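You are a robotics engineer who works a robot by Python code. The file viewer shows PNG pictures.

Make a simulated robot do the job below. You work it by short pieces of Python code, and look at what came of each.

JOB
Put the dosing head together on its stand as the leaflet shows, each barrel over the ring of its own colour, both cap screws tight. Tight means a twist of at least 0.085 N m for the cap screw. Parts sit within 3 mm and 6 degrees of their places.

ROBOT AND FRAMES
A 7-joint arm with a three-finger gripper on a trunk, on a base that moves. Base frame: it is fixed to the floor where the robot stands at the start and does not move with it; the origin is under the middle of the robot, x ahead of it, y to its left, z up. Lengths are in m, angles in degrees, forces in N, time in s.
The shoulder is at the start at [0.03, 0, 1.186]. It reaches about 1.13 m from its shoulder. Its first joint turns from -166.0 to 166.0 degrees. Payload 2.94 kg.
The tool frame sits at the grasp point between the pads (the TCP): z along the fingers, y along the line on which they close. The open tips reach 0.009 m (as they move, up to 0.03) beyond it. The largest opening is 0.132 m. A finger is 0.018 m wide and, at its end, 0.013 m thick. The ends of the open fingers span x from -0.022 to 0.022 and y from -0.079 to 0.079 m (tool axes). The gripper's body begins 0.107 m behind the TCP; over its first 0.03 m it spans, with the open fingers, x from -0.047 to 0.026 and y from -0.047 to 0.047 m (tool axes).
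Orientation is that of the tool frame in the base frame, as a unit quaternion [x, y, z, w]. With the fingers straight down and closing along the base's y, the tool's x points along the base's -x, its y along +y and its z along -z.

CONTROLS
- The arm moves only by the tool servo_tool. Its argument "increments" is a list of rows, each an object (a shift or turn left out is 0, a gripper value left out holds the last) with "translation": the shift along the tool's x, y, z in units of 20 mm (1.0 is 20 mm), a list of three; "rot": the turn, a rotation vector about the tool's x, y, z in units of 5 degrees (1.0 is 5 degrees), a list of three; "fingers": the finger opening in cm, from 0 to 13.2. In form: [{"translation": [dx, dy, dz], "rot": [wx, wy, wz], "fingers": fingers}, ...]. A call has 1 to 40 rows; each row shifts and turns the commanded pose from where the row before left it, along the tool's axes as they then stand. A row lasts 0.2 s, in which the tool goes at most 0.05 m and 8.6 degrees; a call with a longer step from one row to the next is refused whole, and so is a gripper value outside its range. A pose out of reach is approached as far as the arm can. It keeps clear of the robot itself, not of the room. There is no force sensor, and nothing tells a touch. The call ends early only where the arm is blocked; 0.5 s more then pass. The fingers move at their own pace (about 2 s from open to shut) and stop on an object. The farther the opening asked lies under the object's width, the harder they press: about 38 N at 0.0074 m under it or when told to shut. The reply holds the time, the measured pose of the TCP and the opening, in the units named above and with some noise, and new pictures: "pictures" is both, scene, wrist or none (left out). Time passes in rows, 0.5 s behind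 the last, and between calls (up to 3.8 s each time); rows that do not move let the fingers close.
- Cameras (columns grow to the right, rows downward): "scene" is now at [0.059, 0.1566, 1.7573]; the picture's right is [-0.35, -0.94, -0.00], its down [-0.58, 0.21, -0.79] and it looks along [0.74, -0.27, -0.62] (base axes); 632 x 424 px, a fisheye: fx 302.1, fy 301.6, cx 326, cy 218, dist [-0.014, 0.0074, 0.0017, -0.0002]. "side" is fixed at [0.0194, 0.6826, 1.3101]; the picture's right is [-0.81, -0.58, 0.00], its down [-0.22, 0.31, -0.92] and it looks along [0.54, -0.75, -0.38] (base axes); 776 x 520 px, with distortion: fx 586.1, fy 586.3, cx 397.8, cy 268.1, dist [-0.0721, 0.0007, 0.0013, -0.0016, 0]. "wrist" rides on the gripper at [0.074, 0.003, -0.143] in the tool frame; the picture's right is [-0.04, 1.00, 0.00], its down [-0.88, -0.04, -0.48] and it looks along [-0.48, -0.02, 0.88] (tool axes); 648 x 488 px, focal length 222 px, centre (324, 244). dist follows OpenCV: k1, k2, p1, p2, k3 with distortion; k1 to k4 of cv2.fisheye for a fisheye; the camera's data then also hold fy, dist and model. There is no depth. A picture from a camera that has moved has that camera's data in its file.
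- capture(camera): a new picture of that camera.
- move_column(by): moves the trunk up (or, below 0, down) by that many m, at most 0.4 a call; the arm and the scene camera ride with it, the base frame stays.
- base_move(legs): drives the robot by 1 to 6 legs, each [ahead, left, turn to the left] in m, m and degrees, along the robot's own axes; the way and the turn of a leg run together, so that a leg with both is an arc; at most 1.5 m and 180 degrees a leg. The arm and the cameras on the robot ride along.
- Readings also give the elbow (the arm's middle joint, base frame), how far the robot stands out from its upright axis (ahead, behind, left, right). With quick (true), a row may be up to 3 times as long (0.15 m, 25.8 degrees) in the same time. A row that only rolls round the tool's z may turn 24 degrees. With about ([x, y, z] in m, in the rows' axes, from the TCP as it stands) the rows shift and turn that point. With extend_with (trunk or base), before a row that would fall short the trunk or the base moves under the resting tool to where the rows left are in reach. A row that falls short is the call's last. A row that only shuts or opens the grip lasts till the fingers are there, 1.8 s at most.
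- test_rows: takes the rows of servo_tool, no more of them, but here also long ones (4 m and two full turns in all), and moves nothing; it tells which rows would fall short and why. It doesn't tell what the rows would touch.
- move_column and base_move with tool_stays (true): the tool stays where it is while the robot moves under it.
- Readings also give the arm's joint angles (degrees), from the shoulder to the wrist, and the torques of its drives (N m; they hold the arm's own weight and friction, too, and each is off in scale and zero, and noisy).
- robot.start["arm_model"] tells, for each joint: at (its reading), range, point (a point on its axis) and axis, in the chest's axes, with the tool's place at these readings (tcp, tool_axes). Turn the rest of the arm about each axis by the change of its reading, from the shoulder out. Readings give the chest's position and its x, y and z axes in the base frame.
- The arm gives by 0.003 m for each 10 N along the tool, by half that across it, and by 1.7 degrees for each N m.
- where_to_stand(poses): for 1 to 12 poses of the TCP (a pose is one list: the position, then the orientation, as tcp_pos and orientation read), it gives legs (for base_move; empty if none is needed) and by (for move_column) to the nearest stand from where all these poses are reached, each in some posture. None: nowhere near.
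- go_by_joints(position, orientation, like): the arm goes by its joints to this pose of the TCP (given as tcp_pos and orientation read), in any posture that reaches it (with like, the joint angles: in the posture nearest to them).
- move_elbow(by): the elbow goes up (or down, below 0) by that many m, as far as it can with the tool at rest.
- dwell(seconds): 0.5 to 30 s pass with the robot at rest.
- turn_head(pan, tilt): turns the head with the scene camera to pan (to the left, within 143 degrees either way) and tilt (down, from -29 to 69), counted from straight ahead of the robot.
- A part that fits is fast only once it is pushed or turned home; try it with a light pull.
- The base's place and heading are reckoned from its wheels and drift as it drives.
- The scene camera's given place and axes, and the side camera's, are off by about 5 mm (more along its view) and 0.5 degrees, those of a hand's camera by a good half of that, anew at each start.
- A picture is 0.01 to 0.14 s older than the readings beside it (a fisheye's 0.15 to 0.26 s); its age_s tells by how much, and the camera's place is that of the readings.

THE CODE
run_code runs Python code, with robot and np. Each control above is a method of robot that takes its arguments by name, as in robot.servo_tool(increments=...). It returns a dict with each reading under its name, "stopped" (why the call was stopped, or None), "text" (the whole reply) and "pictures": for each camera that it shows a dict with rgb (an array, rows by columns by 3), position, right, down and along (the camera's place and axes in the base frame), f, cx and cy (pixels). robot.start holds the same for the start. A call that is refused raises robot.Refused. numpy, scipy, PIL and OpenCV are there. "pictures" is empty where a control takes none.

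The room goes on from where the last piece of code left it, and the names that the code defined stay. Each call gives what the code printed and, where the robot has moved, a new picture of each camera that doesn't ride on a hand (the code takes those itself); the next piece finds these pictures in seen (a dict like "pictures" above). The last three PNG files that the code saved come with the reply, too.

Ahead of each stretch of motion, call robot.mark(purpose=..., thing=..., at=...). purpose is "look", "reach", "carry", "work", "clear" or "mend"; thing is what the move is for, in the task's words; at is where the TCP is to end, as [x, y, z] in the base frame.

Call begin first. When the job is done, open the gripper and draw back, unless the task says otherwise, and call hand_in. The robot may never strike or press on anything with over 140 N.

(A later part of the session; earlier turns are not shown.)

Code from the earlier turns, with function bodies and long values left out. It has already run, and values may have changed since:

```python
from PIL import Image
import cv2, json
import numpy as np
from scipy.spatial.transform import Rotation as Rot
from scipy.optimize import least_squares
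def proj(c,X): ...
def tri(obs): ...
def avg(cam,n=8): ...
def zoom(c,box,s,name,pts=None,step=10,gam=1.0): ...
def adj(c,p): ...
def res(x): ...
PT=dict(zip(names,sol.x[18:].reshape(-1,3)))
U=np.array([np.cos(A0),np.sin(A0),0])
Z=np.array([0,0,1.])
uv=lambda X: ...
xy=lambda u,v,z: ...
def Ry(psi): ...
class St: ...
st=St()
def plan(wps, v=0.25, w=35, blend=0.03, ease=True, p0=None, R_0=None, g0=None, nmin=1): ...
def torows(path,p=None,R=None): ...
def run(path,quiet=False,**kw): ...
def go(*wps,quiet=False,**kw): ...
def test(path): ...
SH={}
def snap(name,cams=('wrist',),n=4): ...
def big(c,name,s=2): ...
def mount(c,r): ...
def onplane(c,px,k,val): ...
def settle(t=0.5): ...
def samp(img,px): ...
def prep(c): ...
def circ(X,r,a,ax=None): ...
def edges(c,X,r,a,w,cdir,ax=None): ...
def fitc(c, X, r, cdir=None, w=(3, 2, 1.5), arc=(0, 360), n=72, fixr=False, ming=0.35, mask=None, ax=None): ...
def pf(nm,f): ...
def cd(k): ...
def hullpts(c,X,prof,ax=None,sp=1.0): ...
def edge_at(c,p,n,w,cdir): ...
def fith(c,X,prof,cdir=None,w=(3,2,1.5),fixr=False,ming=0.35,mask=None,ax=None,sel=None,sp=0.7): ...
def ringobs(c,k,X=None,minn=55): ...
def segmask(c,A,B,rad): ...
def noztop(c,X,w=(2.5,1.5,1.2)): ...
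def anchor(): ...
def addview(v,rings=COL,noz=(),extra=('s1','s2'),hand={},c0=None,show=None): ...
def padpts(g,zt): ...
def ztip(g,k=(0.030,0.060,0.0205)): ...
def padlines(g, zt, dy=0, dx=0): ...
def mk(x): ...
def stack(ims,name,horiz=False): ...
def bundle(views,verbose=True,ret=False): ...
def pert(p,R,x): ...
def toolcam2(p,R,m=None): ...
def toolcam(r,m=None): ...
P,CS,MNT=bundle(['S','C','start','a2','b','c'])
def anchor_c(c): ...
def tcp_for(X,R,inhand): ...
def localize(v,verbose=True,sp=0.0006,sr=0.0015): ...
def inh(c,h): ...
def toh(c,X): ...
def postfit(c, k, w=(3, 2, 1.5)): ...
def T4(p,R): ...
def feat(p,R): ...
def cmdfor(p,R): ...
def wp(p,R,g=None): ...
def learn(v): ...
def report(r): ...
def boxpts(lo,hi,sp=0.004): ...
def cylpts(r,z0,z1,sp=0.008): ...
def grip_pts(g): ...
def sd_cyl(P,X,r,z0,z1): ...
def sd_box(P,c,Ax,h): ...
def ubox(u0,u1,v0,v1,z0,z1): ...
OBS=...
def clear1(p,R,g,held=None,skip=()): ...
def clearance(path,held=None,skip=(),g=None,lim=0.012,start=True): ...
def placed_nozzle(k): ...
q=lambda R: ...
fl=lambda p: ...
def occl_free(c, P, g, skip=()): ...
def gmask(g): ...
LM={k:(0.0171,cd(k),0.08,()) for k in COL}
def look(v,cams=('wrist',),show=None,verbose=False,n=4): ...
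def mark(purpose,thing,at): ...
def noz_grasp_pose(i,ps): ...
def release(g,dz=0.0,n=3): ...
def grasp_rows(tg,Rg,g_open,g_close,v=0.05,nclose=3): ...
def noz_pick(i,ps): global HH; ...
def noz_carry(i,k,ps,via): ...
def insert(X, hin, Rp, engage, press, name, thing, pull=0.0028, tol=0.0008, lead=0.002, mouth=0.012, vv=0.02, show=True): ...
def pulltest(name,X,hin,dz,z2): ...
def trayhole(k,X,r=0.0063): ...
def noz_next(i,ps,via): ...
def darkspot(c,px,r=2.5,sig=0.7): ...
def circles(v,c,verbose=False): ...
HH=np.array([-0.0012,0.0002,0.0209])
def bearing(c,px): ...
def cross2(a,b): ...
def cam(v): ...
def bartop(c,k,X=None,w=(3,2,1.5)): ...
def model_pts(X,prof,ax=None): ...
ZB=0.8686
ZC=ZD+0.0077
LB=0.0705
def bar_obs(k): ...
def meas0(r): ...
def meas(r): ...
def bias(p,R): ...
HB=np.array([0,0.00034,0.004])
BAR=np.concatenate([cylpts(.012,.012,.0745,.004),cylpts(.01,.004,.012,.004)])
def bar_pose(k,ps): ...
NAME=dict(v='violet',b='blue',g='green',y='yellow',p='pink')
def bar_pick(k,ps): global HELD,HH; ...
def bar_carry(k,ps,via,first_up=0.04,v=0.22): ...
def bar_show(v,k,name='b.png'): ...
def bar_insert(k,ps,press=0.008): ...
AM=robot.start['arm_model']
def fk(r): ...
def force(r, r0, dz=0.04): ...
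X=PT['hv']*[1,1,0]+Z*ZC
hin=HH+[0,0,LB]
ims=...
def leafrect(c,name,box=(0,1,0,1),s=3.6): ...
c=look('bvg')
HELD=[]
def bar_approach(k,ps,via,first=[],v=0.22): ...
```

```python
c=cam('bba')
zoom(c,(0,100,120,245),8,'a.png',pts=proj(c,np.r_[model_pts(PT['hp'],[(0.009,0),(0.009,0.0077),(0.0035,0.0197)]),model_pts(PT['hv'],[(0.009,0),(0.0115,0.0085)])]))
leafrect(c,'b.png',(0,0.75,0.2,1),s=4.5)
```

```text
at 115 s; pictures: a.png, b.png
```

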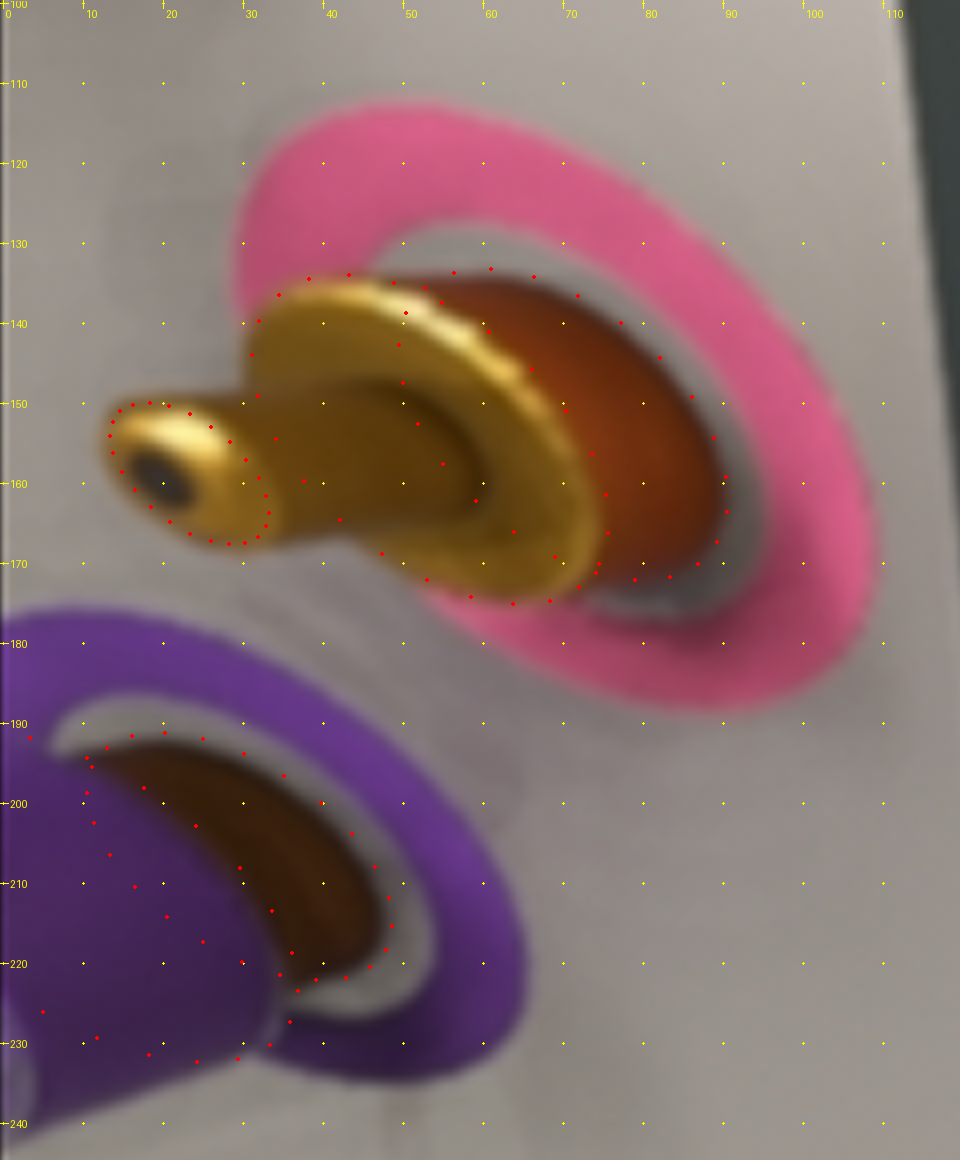

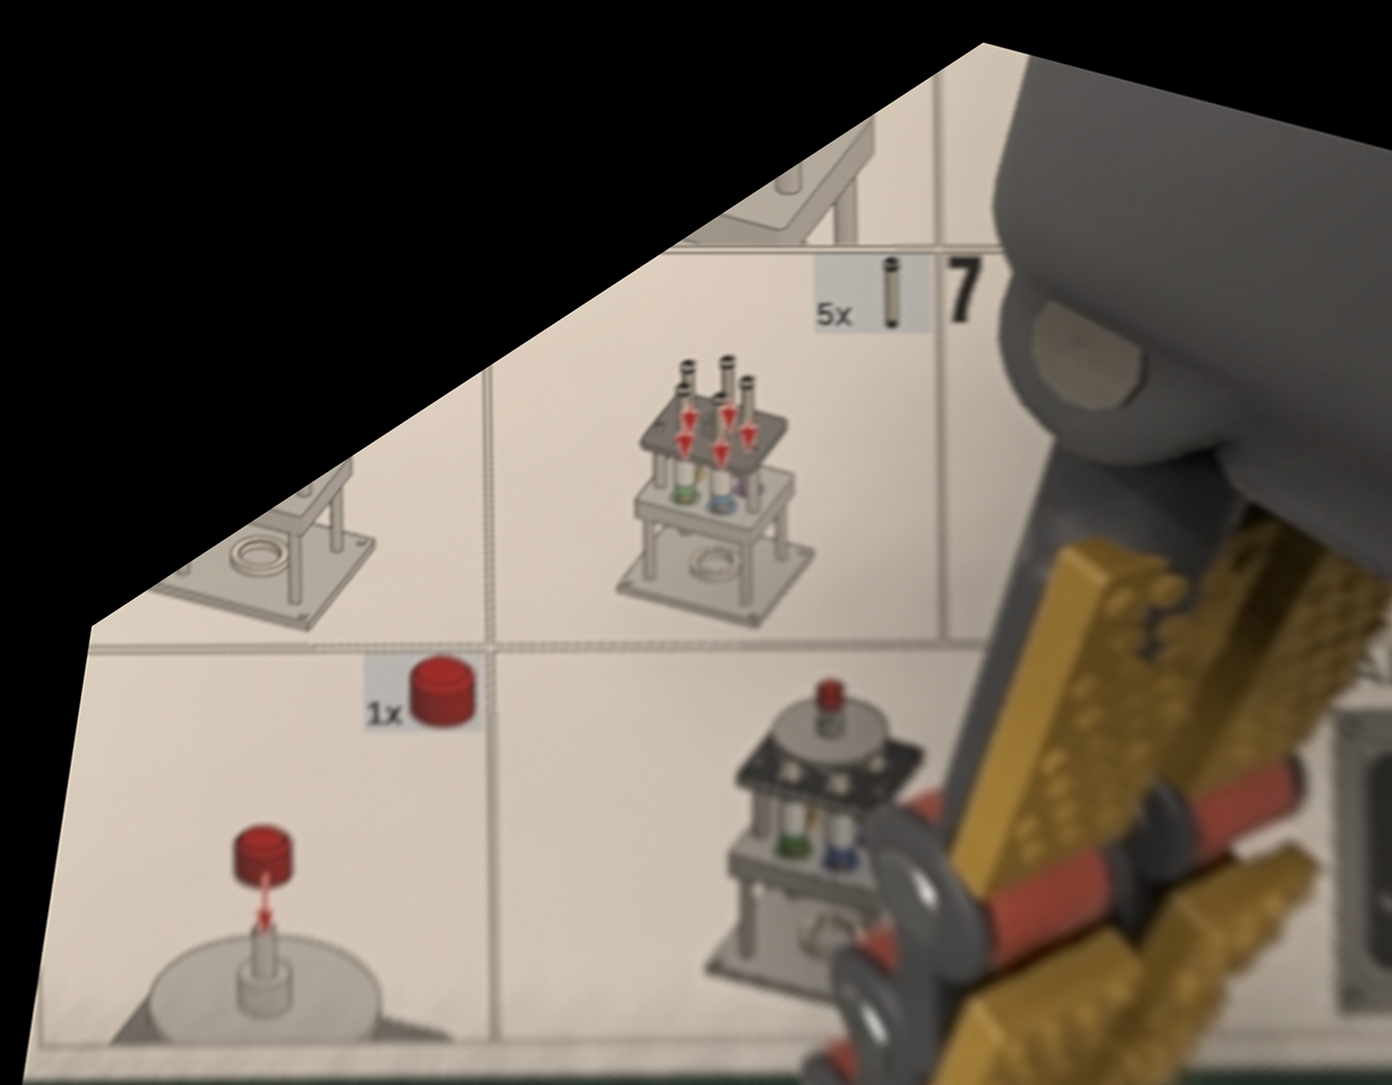

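```python
def bar_pick(k,ps):
    global HH,HELD
    tg,Rg=bar_pose(k,ps); OBS.pop('B'+k,None); LM.pop('B'+k,None)
    pa=grasp_rows(tg,Rg,3.3,1.5,v=0.06); s=clearance(pa,lim=0.008); assert all(v[0]>2 for v in s.values())
    run(pa); HELD=[BAR]; c=look('b%sb'%k); h=toh(c,PT['B'+k]); print('part in tool',h*1000)
    assert 0.0220<st.last['finger_gap']<0.0236
    HH=np.array([0.0001,HB[1],h[2]])
bar_pick('b',-70)
bar_carry('b',-35,[((0.66,-0.225,1.02),-62),((0.58,-0.205,1.05),-50),((0.50,-0.215,1.05),-37)])
```

```text
clearance {} rows 8
t=117.6 uvz [ 684.4 -237.9  871.5] err [-0.  -1.3 -1.1] rot [-0.09  0.24  0.08] gap 0.0229 q [-20.0, 23.3, 35.1, 90.3, -0.2, 31.3, 73.0] tq [-0.04, -27.53, -21.7, -8.54, -0.2, -0.13, 0.11] 
loc bbb [ 684.24 -237.91  871.63] corr [-0.11 -0.03  0.13] [-0.01  0.01 -0.  ] sd [0.45 0.51 0.48] tilt [-0.25 -0.1 ] res 0.1
  seen ['dtop']
part in tool [1.2277 0.9437 3.0261]
  clearance {'nshb': (np.float64(9.4), 10), 'bhv': (np.float64(10.8), 10)} rows 11
every row is in reach
t=120.3 uvz [ 470.8 -241.8 1023.5] err [-1.4  0.2  1.2] rot [0.05 0.36 0.41] gap 0.0229 q [-20.8, -14.2, 34.5, 123.5, 0.1, 36.4, 38.4] tq [0.41, -12.55, -17.1, -8.94, -0.03, -0.27, 0.05] 
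t=120.8 uvz [ 471.1 -242.  1023.6] err [-1.1 -0.   1.3] rot [0.05 0.36 0.29] gap 0.0229 q [-20.7, -14.1, 34.5, 123.4, 0.1, 36.4, 38.4] tq [-0.34, -12.99, -17.11, -8.92, -0.16, -0.28, 0.15] 
loc bbc [ 470.88 -242.64 1021.48] corr [-0.22 -0.64 -2.12] [-0.   -0.01 -0.23] sd [0.14 0.11 0.33] tilt [-0.35  0.05] res 0.36
  seen ['hy', 'hg', 'hb', 's1', 'sp', 'dtop', 'Th1', 'Th2', 'By']
  off [-0.78  1.69 -0.48] [-0.18  0.27  0.46] pred [0.56 2.35 0.37]
foot - nozzle [-1.7801 -0.5925 24.8629]
at 121 s; pictures: scene, side, a.png, b.png
```

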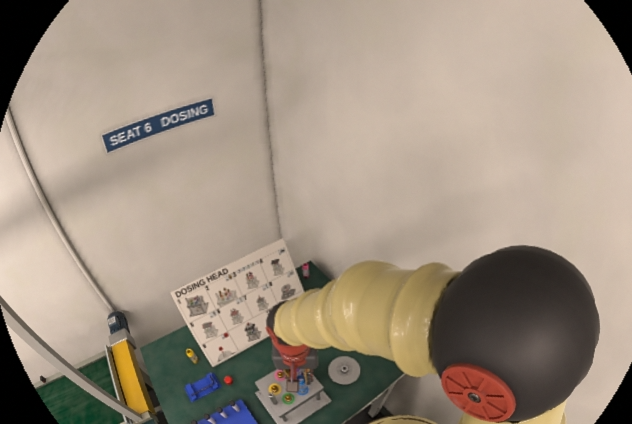

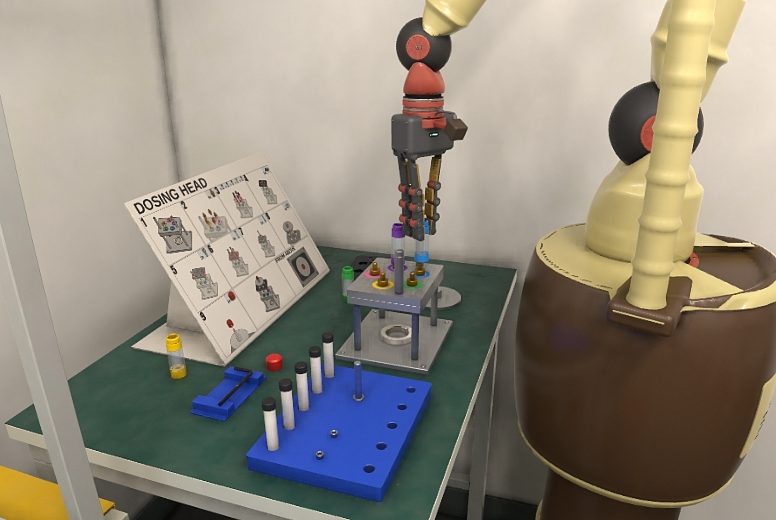

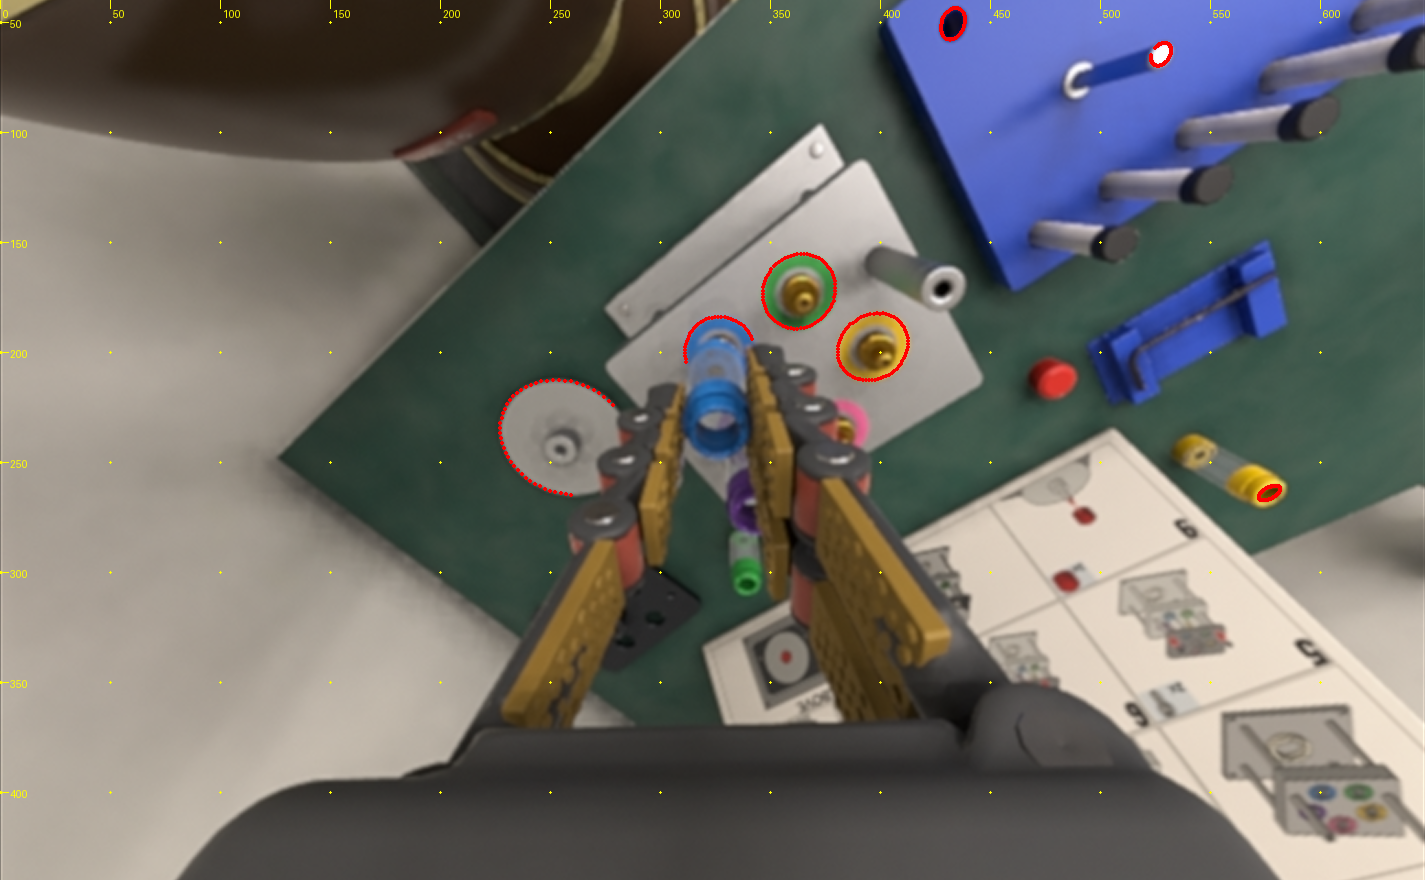

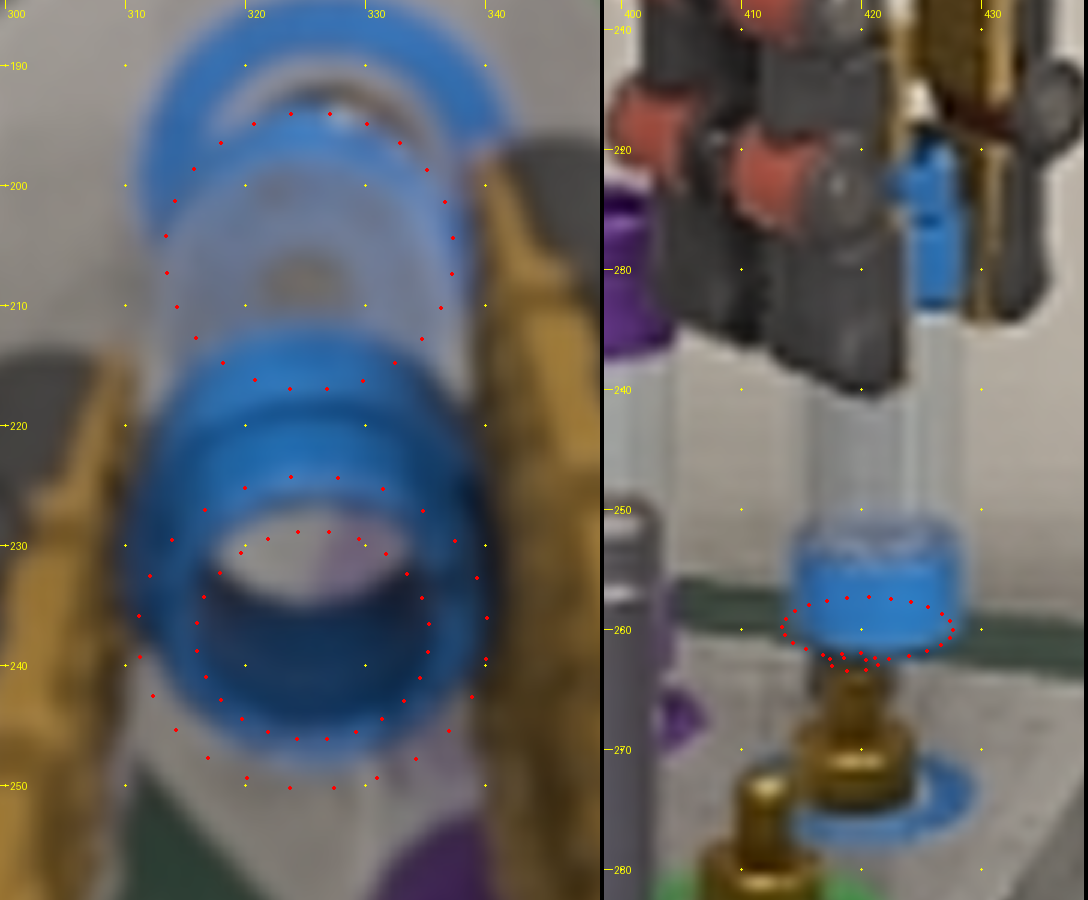

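```python
def fit_held(v,h,prof,side_below=None,wmask_pad=True,w=(2.5,1.5,1.2),sig=(0.002,0.03),use_side=True,gmin=5,show='b.png',box=(300,185,350,260),extra=[]):
    # h: in-hand top centre; prof: (r, depth below top); fits x,y at the top and the lean
    c=cam(v); cams=[c]
    if use_side and 'side' in SH[v]: Sx=dict(CS['S']); Sx['rgb']=SH[v]['side']['rgb']; cams.append(Sx)
    gm=cv2.erode(gmask(SH[v]['r']['finger_gap']),np.ones((3,3),np.uint8)); x=np.zeros(5); L=max(d for r,d in prof)
    def pose(x): 
        a=np.array([x[2],x[3],1.]); a/=np.linalg.norm(a); return inh(c,h+np.r_[x[:2],0]),-c['tR']@a
    for ww in w:
        X,ax=pose(x); data=[]
        for i,cc in enumerate(cams):
            D,Q,nn=hullpts(cc,X,[(r+x[4],-d) for r,d in prof],ax,0.7); e,g,ok=edge_at(cc,proj(cc,X+D),nn,ww,None); dep=-(D@ax); ok&=g>gmin
            if i==0: ok&=gm[np.int32(e[:,1]+.5),np.int32(e[:,0]+.5)]==0
            else: ok&=dep>side_below; ok&=occl_free(cc,X+D,0)
            rad=D+np.outer(dep,ax); rad-=Q*x[4]; data.append((cc,dep[ok],rad[ok],Q[ok],e[ok],nn[ok]))
        def f(x):
            X,ax=pose(x); r=[x/np.array([sig[0],sig[0],sig[1],sig[1],0.0005])*0.25]
            for cc,dep,rad,Q,e,nn in data:
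                if len(dep): r.append(np.sum((proj(cc,X-np.outer(dep,ax)+rad+Q*x[4])-e)*nn,1))
            return np.concatenate(r)
        s=least_squares(f,x,loss='cauchy',f_scale=0.3,x_scale=[1e-3,1e-3,1e-2,1e-2,1e-3]); x=s.x
    X,ax=pose(x); top=toh(c,X); foot=toh(c,X-ax*L)
    print('held top',top*1000,'foot',foot*1000,'dr',round(x[4]*1000,2),'n',[len(d[1]) for d in data],'rms',round(float(np.sqrt(np.median(s.fun**2))*1.5),2))
    if show:
        ims=[zoom(c,box,12,None,pts=data[0][4])]
        if len(cams)>1:
            u0,v0=np.int32(proj(cams[1],X-ax*L)[0]); ims.append(zoom(cams[1],(u0-20,v0-55,u0+20,v0+20),12,None,pts=data[1][4]))
        stack(ims,show,True)
    return top,foot
BPROF=[(0.0102,0.0005),(0.0119,0.0085),(0.0119,LB-0.001)]
fit_held('bvc',np.array([0,0.0003,0.0046]),BPROF,0.04,show='a.png')
fit_held('bbc',np.array([0.001,0.0003,0.003]),BPROF,0.04,use_side=False,show=None)
top,foot=fit_held('bbc',np.array([0.001,0.0003,0.003]),BPROF,0.04)
```

```text
held top [-0.1455  0.3959  4.6   ] foot [ 0.1981 -0.4805 74.0936] dr -0.37 n [107, 46] rms 0.33
held top [1.9493 0.6484 3.    ] foot [ 0.6103  0.4523 72.4868] dr 0.1 n [103] rms 0.29
held top [1.6945 0.6137 3.    ] foot [ 1.0398  0.1559 72.4954] dr -0.07 n [110, 69] rms 0.44
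at 121 s; pictures: a.png, b.png
```

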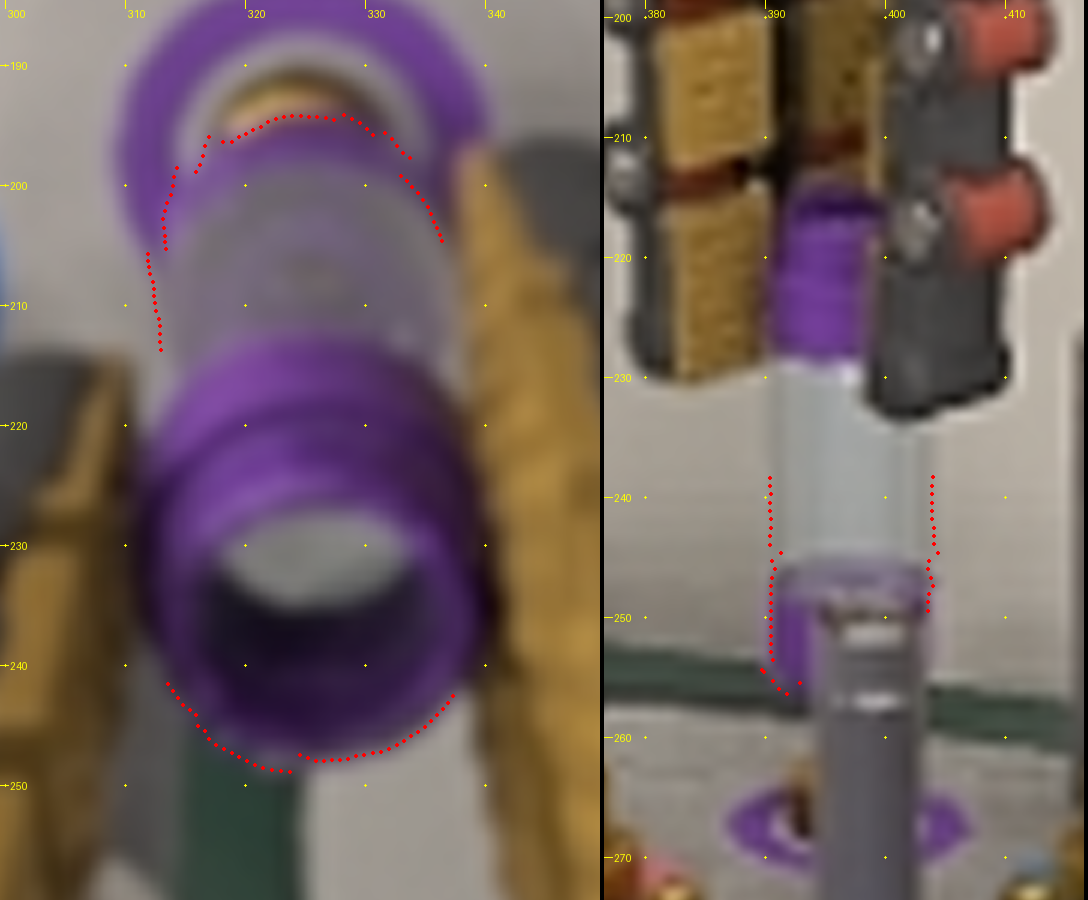

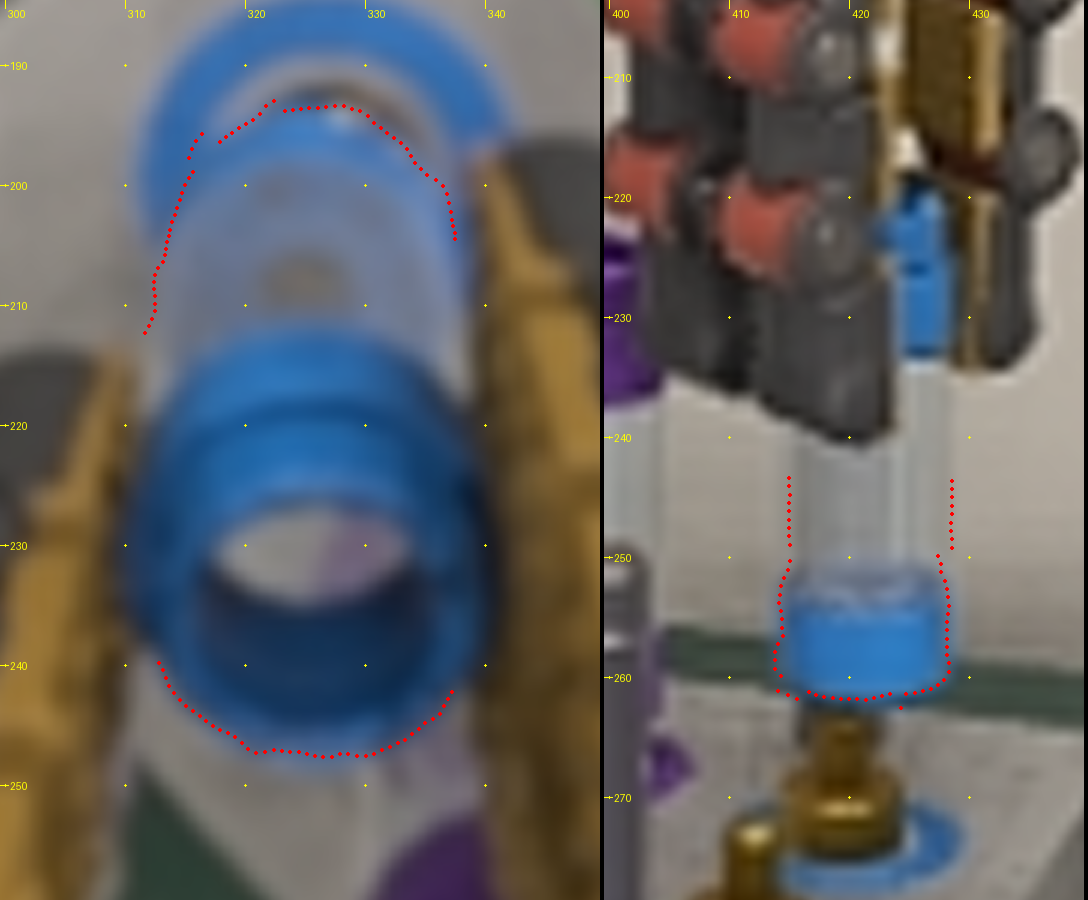

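```python
HH=np.array([0.0012,0.0003,0.003])
def insert(X,hin,Rp,engage,press,name,thing,free,pull=0.0028,tol=0.0008,lead=0.002,mouth=0.012,vv=0.02,dzf=0.04,lat=0.0015):
    tg=tcp_for(X,Rp,hin); mark('work',thing,tg); r0=SH[free]['r']
    run(plan([wp(tg+Z*(mouth+lead),Rp),wp(tg+Z*engage,Rp)],v=vv,blend=0.002))
    c=look(name+'1'); e=uv(inh(c,hin)-X); print('part - place',e*1000,'force',force(st.last,r0,dzf))
    assert e[2]<engage+0.0028 and np.hypot(*e[:2])<lat,'not in'
    side=(c['tp']-st.p-bias(st.p,st.R)[:3])*[1,1,0]*0.5
    q_,Q_,_=wp(tg-Z*press,Rp); run(plan([(q_+side,Q_,None)],v=vv))
    c=look(name+'2'); e=uv(inh(c,hin)-X); print('pressed: part - place',e*1000,'force',force(st.last,r0,dzf)); z2=c['tp'][2]
    assert abs(e[2])<tol,'not home'
    if pull:
        run(plan([(st.p+Z*(press+e[2]+pull),None,None)],v=0.03))
        c=look(name+'3'); e=uv(inh(c,hin)-X); print('pulled: part - place',e*1000,'force',force(st.last,r0,dzf),'rose',round((c['tp'][2]-z2)*1000,2))
    return c
c=insert(PT['hb']*[1,1,0]+Z*ZC,HH+[0,0,LB],Ry(-35),0.006,0.008,'bbd','blue barrel onto its nozzle','bbc',tol=0.0018,dzf=0.07,mouth=0.0135)
```

```text
t=122.1 uvz [ 472.7 -242.2 1011.3] err [-0.4  0.4  1. ] rot [ 0.1  -0.05  0.18] gap 0.0229 q [-20.7, -13.3, 35.6, 123.2, 0.2, 34.2, 38.3] tq [0.2, -12.84, -17.32, -9.67, -0.05, -0.47, 0.07] 
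loc bbd1 [ 473.3  -242.16 1011.04] corr [ 0.59  0.03 -0.26] [ 0.   -0.15 -0.13] sd [0.15 0.1  0.27] tilt [0.2 0.1] res 0.49
  seen ['hy', 'hg', 'hb', 's1', 'sp', 'dtop', 'Th1', 'Th2', 'By']
part - place [0.4226 0.552  6.7312] force [-0.6 -0.3 -0.1]
t=123.3 uvz [ 473.4 -241.9 1005.5] err [0.2 0.5 9.2] rot [ 0.1  -0.05  0.18] gap 0.0229 q [-20.7, -12.4, 36.1, 122.8, 0.3, 33.4, 38.2] tq [-0.46, -6.74, -11.34, -6.18, -0.01, -1.57, 0.04] 
loc bbd2 [ 473.37 -242.24 1004.8 ] corr [-0.07 -0.35 -0.7 ] [ 0.02 -0.1  -0.13] sd [0.14 0.11 0.29] tilt [0.15 0.12] res 0.37
  seen ['hy', 'hg', 'hb', 'sp', 'dtop', 'Th1', 'Th2', 'By']
pressed: part - place [0.4295 0.4925 0.4924] force [-3.8 -0.9 20. ]
t=124.5 uvz [ 472.4 -241.2 1006.9] err [-0.8  1.2 -0.7] rot [ 0.   -0.51  0.16] gap 0.0229 q [-20.9, -13.4, 35.9, 123.5, 0.0, 33.3, 38.6] tq [-0.38, -12.33, -16.17, -8.25, 0.0, 0.05, 0.09] 
loc bbd3 [ 472.34 -241.88 1007.09] corr [-0.07 -0.73  0.19] [ 0.03  0.03 -0.12] sd [0.13 0.11 0.28] tilt [0.48 0.03] res 0.49
  seen ['hy', 'hg', 'hb', 's1', 'sp', 'dtop', 'Th1', 'Th2', 'By']
pulled: part - place [-0.1792  0.7341  2.7796] force [ 1.  -0.7  1. ] rose 2.29
at 124 s; pictures: scene, side
```

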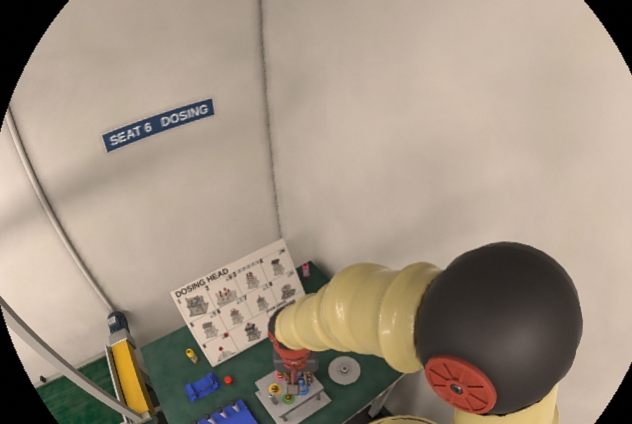

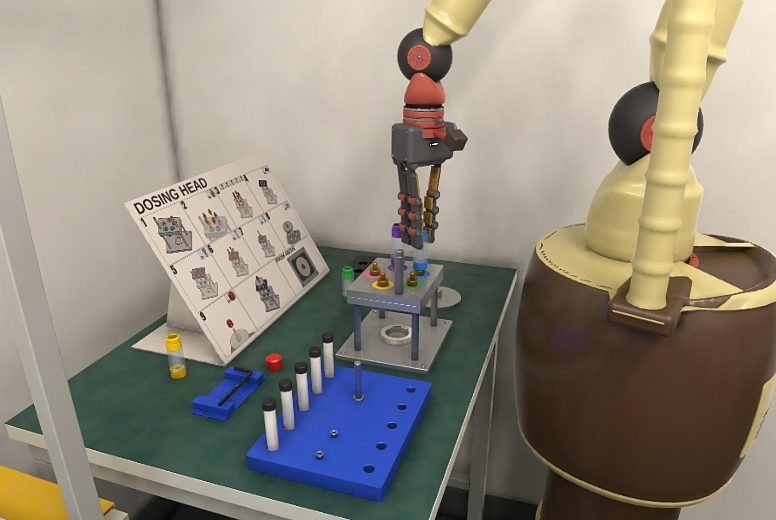

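```python
mark('work','blue barrel onto its seat',CS['bbd2']['tp'])
go((st.p-Z*0.005,None,None),v=0.02)
c=look('bbg'); print('part - place',uv(inh(c,HH+[0,0,LB])-PT['hb']*[1,1,0]-Z*ZC)*1000,force(st.last,SH['bbc']['r'],0.07))
mark('clear','blue barrel',st.p+Z*0.04)
release(2.9,0.002,2); HELD=[]
for k in ('hb',): OBS.update(bar_obs(k))
bar_approach('g',-65,[((0.56,-0.29,1.055),-50),((0.635,-0.335,1.02),-62)],first=[(st.p+Z*0.048,None,2.9)])
d=snap('tmp',('side',),8); Sx=dict(CS['S']); Sx['rgb']=d['side']['rgb']
zoom(Sx,(385,215,440,290),14,'a.png',pts=proj(Sx,model_pts(PT['hb'],[(0.009,0.0),(0.0115,0.008),(0.01,0.0785)])))
```

```text
t=125.0 uvz [ 473.1 -241.  1005.3] err [-0.1  1.3  2.7] rot [ 0.16 -0.2   0.05] gap 0.0229 q [-20.8, -12.8, 36.1, 123.1, 0.2, 33.3, 38.3] tq [-0.06, -10.44, -14.76, -7.77, -0.05, -0.8, 0.13] 
loc bbg [ 472.61 -241.78 1004.84] corr [-0.46 -0.73 -0.46] [-0.16 -0.13  0.04] sd [0.14 0.12 0.29] tilt [ 0.33 -0.  ] res 0.38
  seen ['hy', 'hg', 'hb', 'sp', 'dtop', 'Th1', 'Th2', 'Bg', 'By']
part - place [-0.0939  0.7987  0.5256] [-1.5 -0.4  8.2]
  clearance {'bhb': (np.float64(2.6), 1), 'bnhb': (np.float64(4.5), 1), 'Bg': (np.float64(7.3), 10), 'bhv': (np.float64(8.4), 0), 'bnhv': (np.float64(10.2), 0), 'postR': (np.float64(10.4), 0)} rows 11
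every row is in reach
t=129.2 uvz [ 654.5 -349.2  903.2] err [ 4.1 -0.5  0.6] rot [-0.33 -0.02  0.  ] gap 0.0496 q [-8.0, 17.4, 35.8, 94.7, -0.5, 31.7, 56.3] tq [-0.07, -26.38, -20.84, -7.99, -0.25, -0.26, 0.09] 
t=129.8 uvz [ 654.4 -348.9  903.2] err [ 4.  -0.3  0.6] rot [-0.41  0.06  0.  ] gap 0.0362 q [-8.0, 17.4, 35.8, 94.7, -0.5, 31.7, 56.3] tq [-0.12, -25.95, -21.16, -8.19, -0.15, -0.24, 0.11] 
loc bga [ 654.12 -349.06  903.43] corr [-0.25 -0.15  0.23] [-0.01  0.02  0.  ] sd [0.4  0.39 0.55] tilt [-0.08 -0.42] res 0.11
  seen ['dtop']
  off [2.81 3.06 1.72] [-0.4   0.11  0.31] pred [-0.91  3.48  0.89]
rim [ 650.64 -346.47  868.6 ] r=10.79 rms=0.21 n=43 px=[322.62 216.44]
outline [ 651.11 -347.21  868.6 ] r=10.15 rms=0.23 n=124 px=[322.8  217.41]
moved by [-0.0556  2.0296  0.    ] [0.4138 1.2887 0.    ]
part in tool [ 3.5871 -1.8473 34.8207]
at 130 s; pictures: scene, side, c.png, b.png, a.png
```

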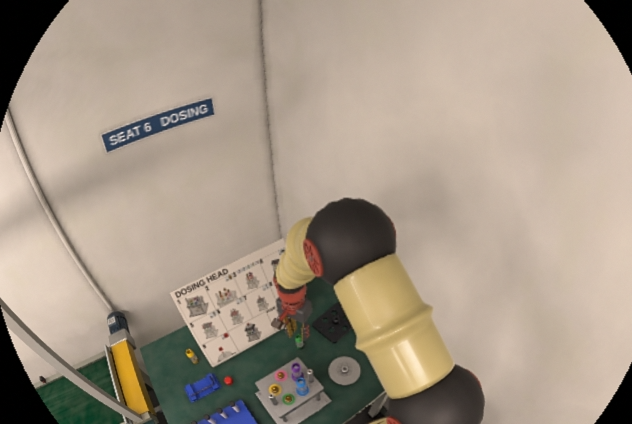

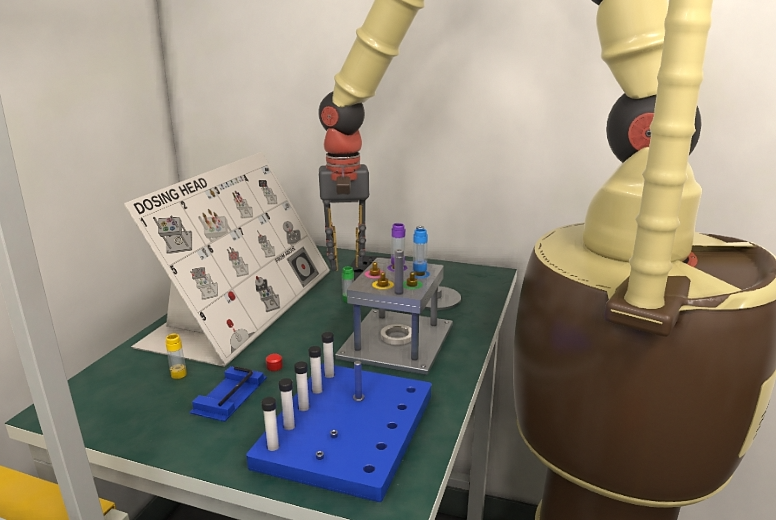

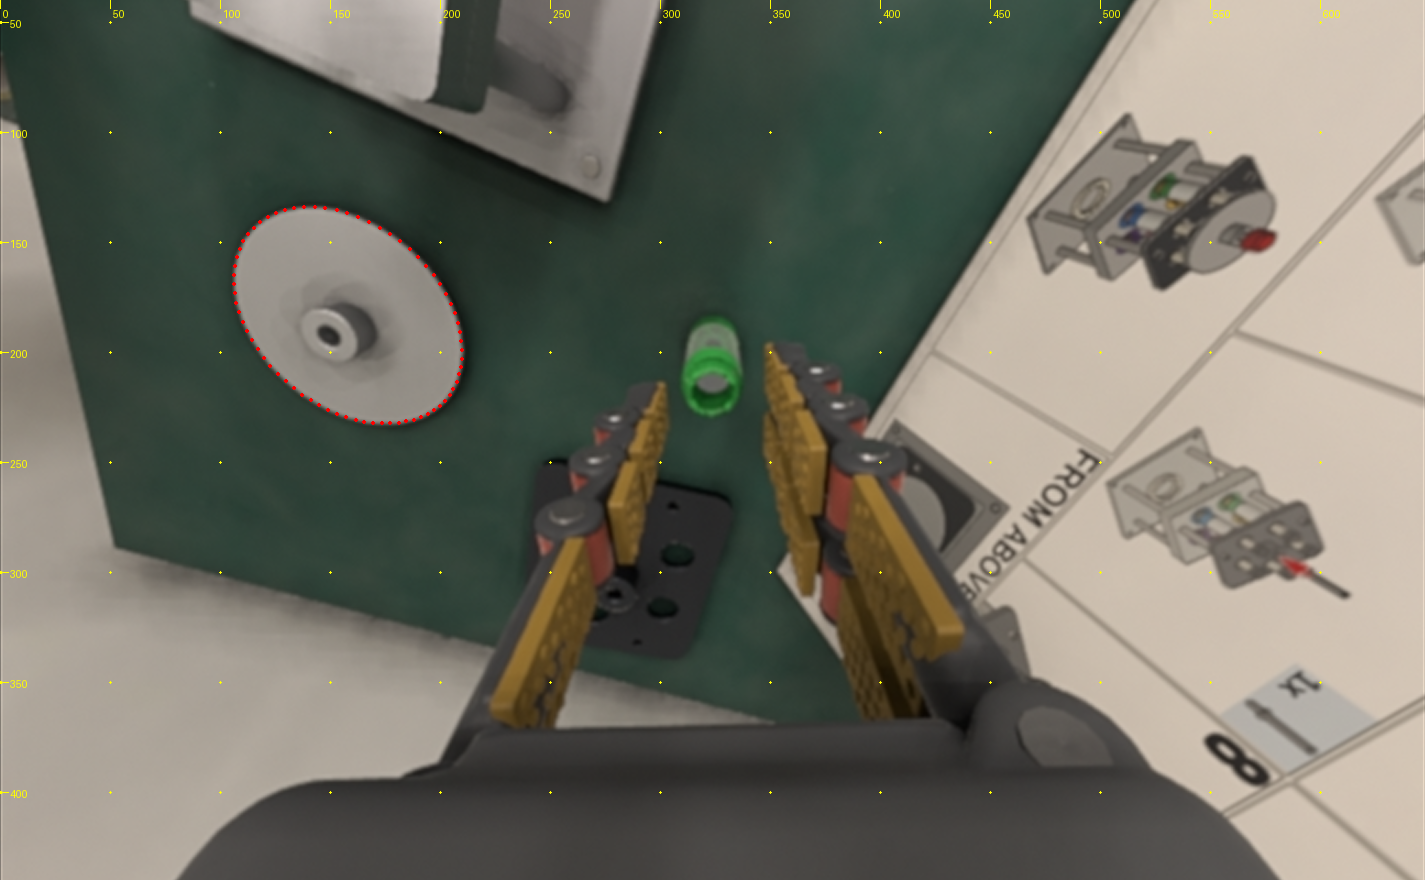

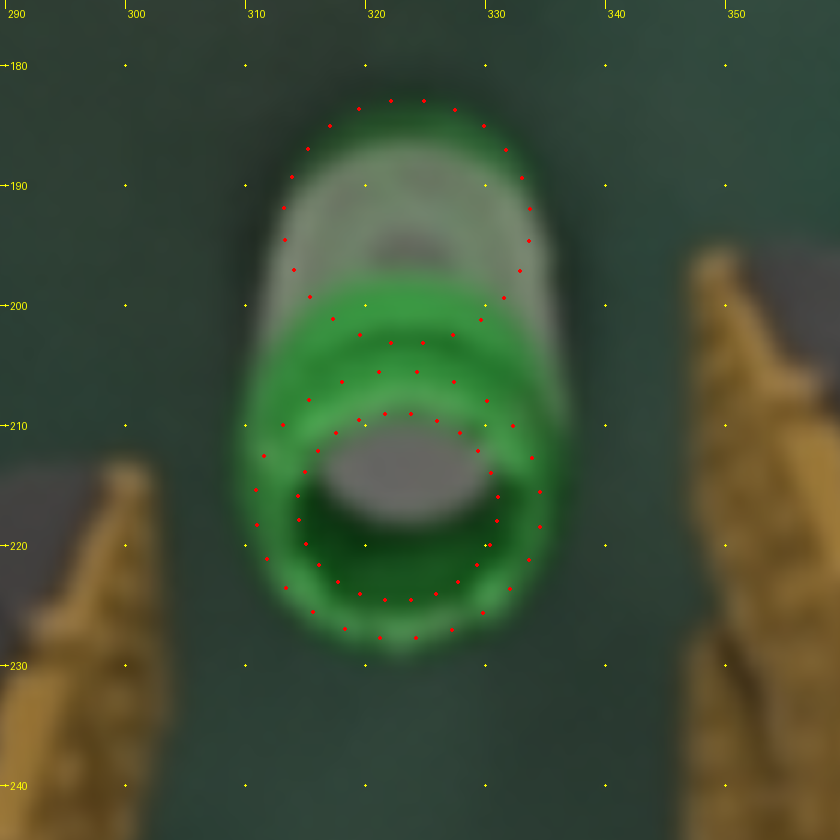

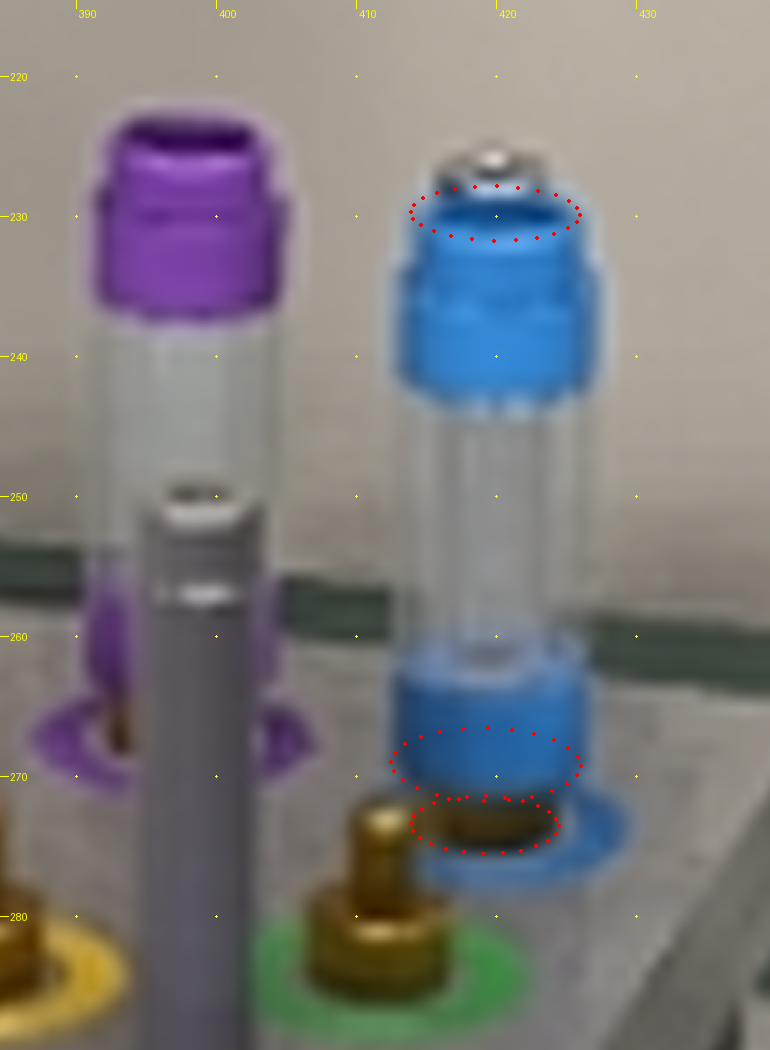

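```python
print(st.last['robot x, y, heading'],st.last['chest position'],st.last['chest axes'][0],SH['bba']['r']['chest position'],SH['bba']['r']['chest axes'][0])
_plan0=plan
def plan(wps,**kw):
    # finger orders change in single steps of 3.5 mm or more (smaller ones make the hand open wider first)
    pa=_plan0(wps,**kw); keys=[kw.get('g0') or st.g]+[w[2] for w in wps if w[2] is not None]; g=keys[0]; out=[]
    for p,R,gi in pa:
        if abs(gi-g)>1e-6:
            nxt=[k for k in keys if (k-g)*(gi-g)>0 and abs(k-g)>=abs(gi-g)-1e-6]
            k=min(nxt,key=lambda k:abs(k-g)) if nxt else gi
            if abs(k-g)>=0.35: g=k
        out.append((p,R,g))
    return out
PT['Bg']=xy(0.6511,-0.3471,ZB)
bar_pick('g',-65)
bar_carry('g',-100,[((0.635,-0.31,1.02),-70),((0.57,-0.215,1.05),-88),((0.51,-0.20,1.05),-98)])
top,foot=fit_held('bgc',HH,BPROF,0.04)
```

```text
[0.1683, -0.216, 0.1] [0.1752, -0.2101, 1.1884] [1.0, 0.0062, -0.0047] [0.1752, -0.2097, 1.1883] [1.0, 0.0062, -0.0047]
  clearance {} rows 8
t=132.7 uvz [ 649.5 -347.6  872.2] err [-1.3 -0.3 -0.4] rot [0.07 0.25 0.  ] gap 0.0226 q [-8.0, 19.9, 37.3, 93.9, 0.1, 28.9, 55.7] tq [0.43, -25.41, -20.9, -8.17, -0.25, -0.52, 0.08] 
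loc bgb [ 649.98 -347.96  872.16] corr [ 0.44 -0.37 -0.04] [-0.01 -0.01  0.03] sd [0.41 0.42 0.51] tilt [-0.24  0.06] res 0.11
  seen ['dtop']
part in tool [0.2983 1.3894 3.5527]
  clearance {'nshg': (np.float64(9.7), 11), 'postL': (np.float64(10.7), 11)} rows 12
every row is in reach
t=135.6 uvz [ 470.9 -195.1 1024. ] err [-1.  -0.4  1.1] rot [ 0.    0.   -0.24] gap 0.0226 q [-28.6, -13.9, 34.7, 122.5, 0.2, 36.4, 111.6] tq [-0.73, -12.8, -16.95, -9.28, -0.26, -0.32, 0.11] 
t=136.1 uvz [ 470.7 -195.  1024. ] err [-1.2 -0.4  1.1] rot [ 0.    0.   -0.24] gap 0.0226 q [-28.7, -13.9, 34.7, 122.5, 0.2, 36.4, 111.6] tq [0.01, -13.14, -17.31, -8.85, -0.15, -0.23, 0.08] 
loc bgc [ 470.87 -194.4  1023.61] corr [ 0.2   0.6  -0.39] [ 0.06 -0.02 -0.13] sd [0.18 0.25 0.34] tilt [0.02 0.06] res 0.35
  seen ['hp', 'hy', 'hg', 'Th1', 'Th2']
  off [-1.29  2.14  0.16] [-0.2   0.09  0.18] pred [-0.31  1.91 -0.59]
foot - nozzle [-0.9441  0.311  26.4272]
held top [0.1436 0.4046 3.5527] foot [ 1.4671 -0.0381 73.0387] dr 0.18 n [109, 74] rms 0.35
at 136 s; pictures: scene, side, a.png, b.png
```

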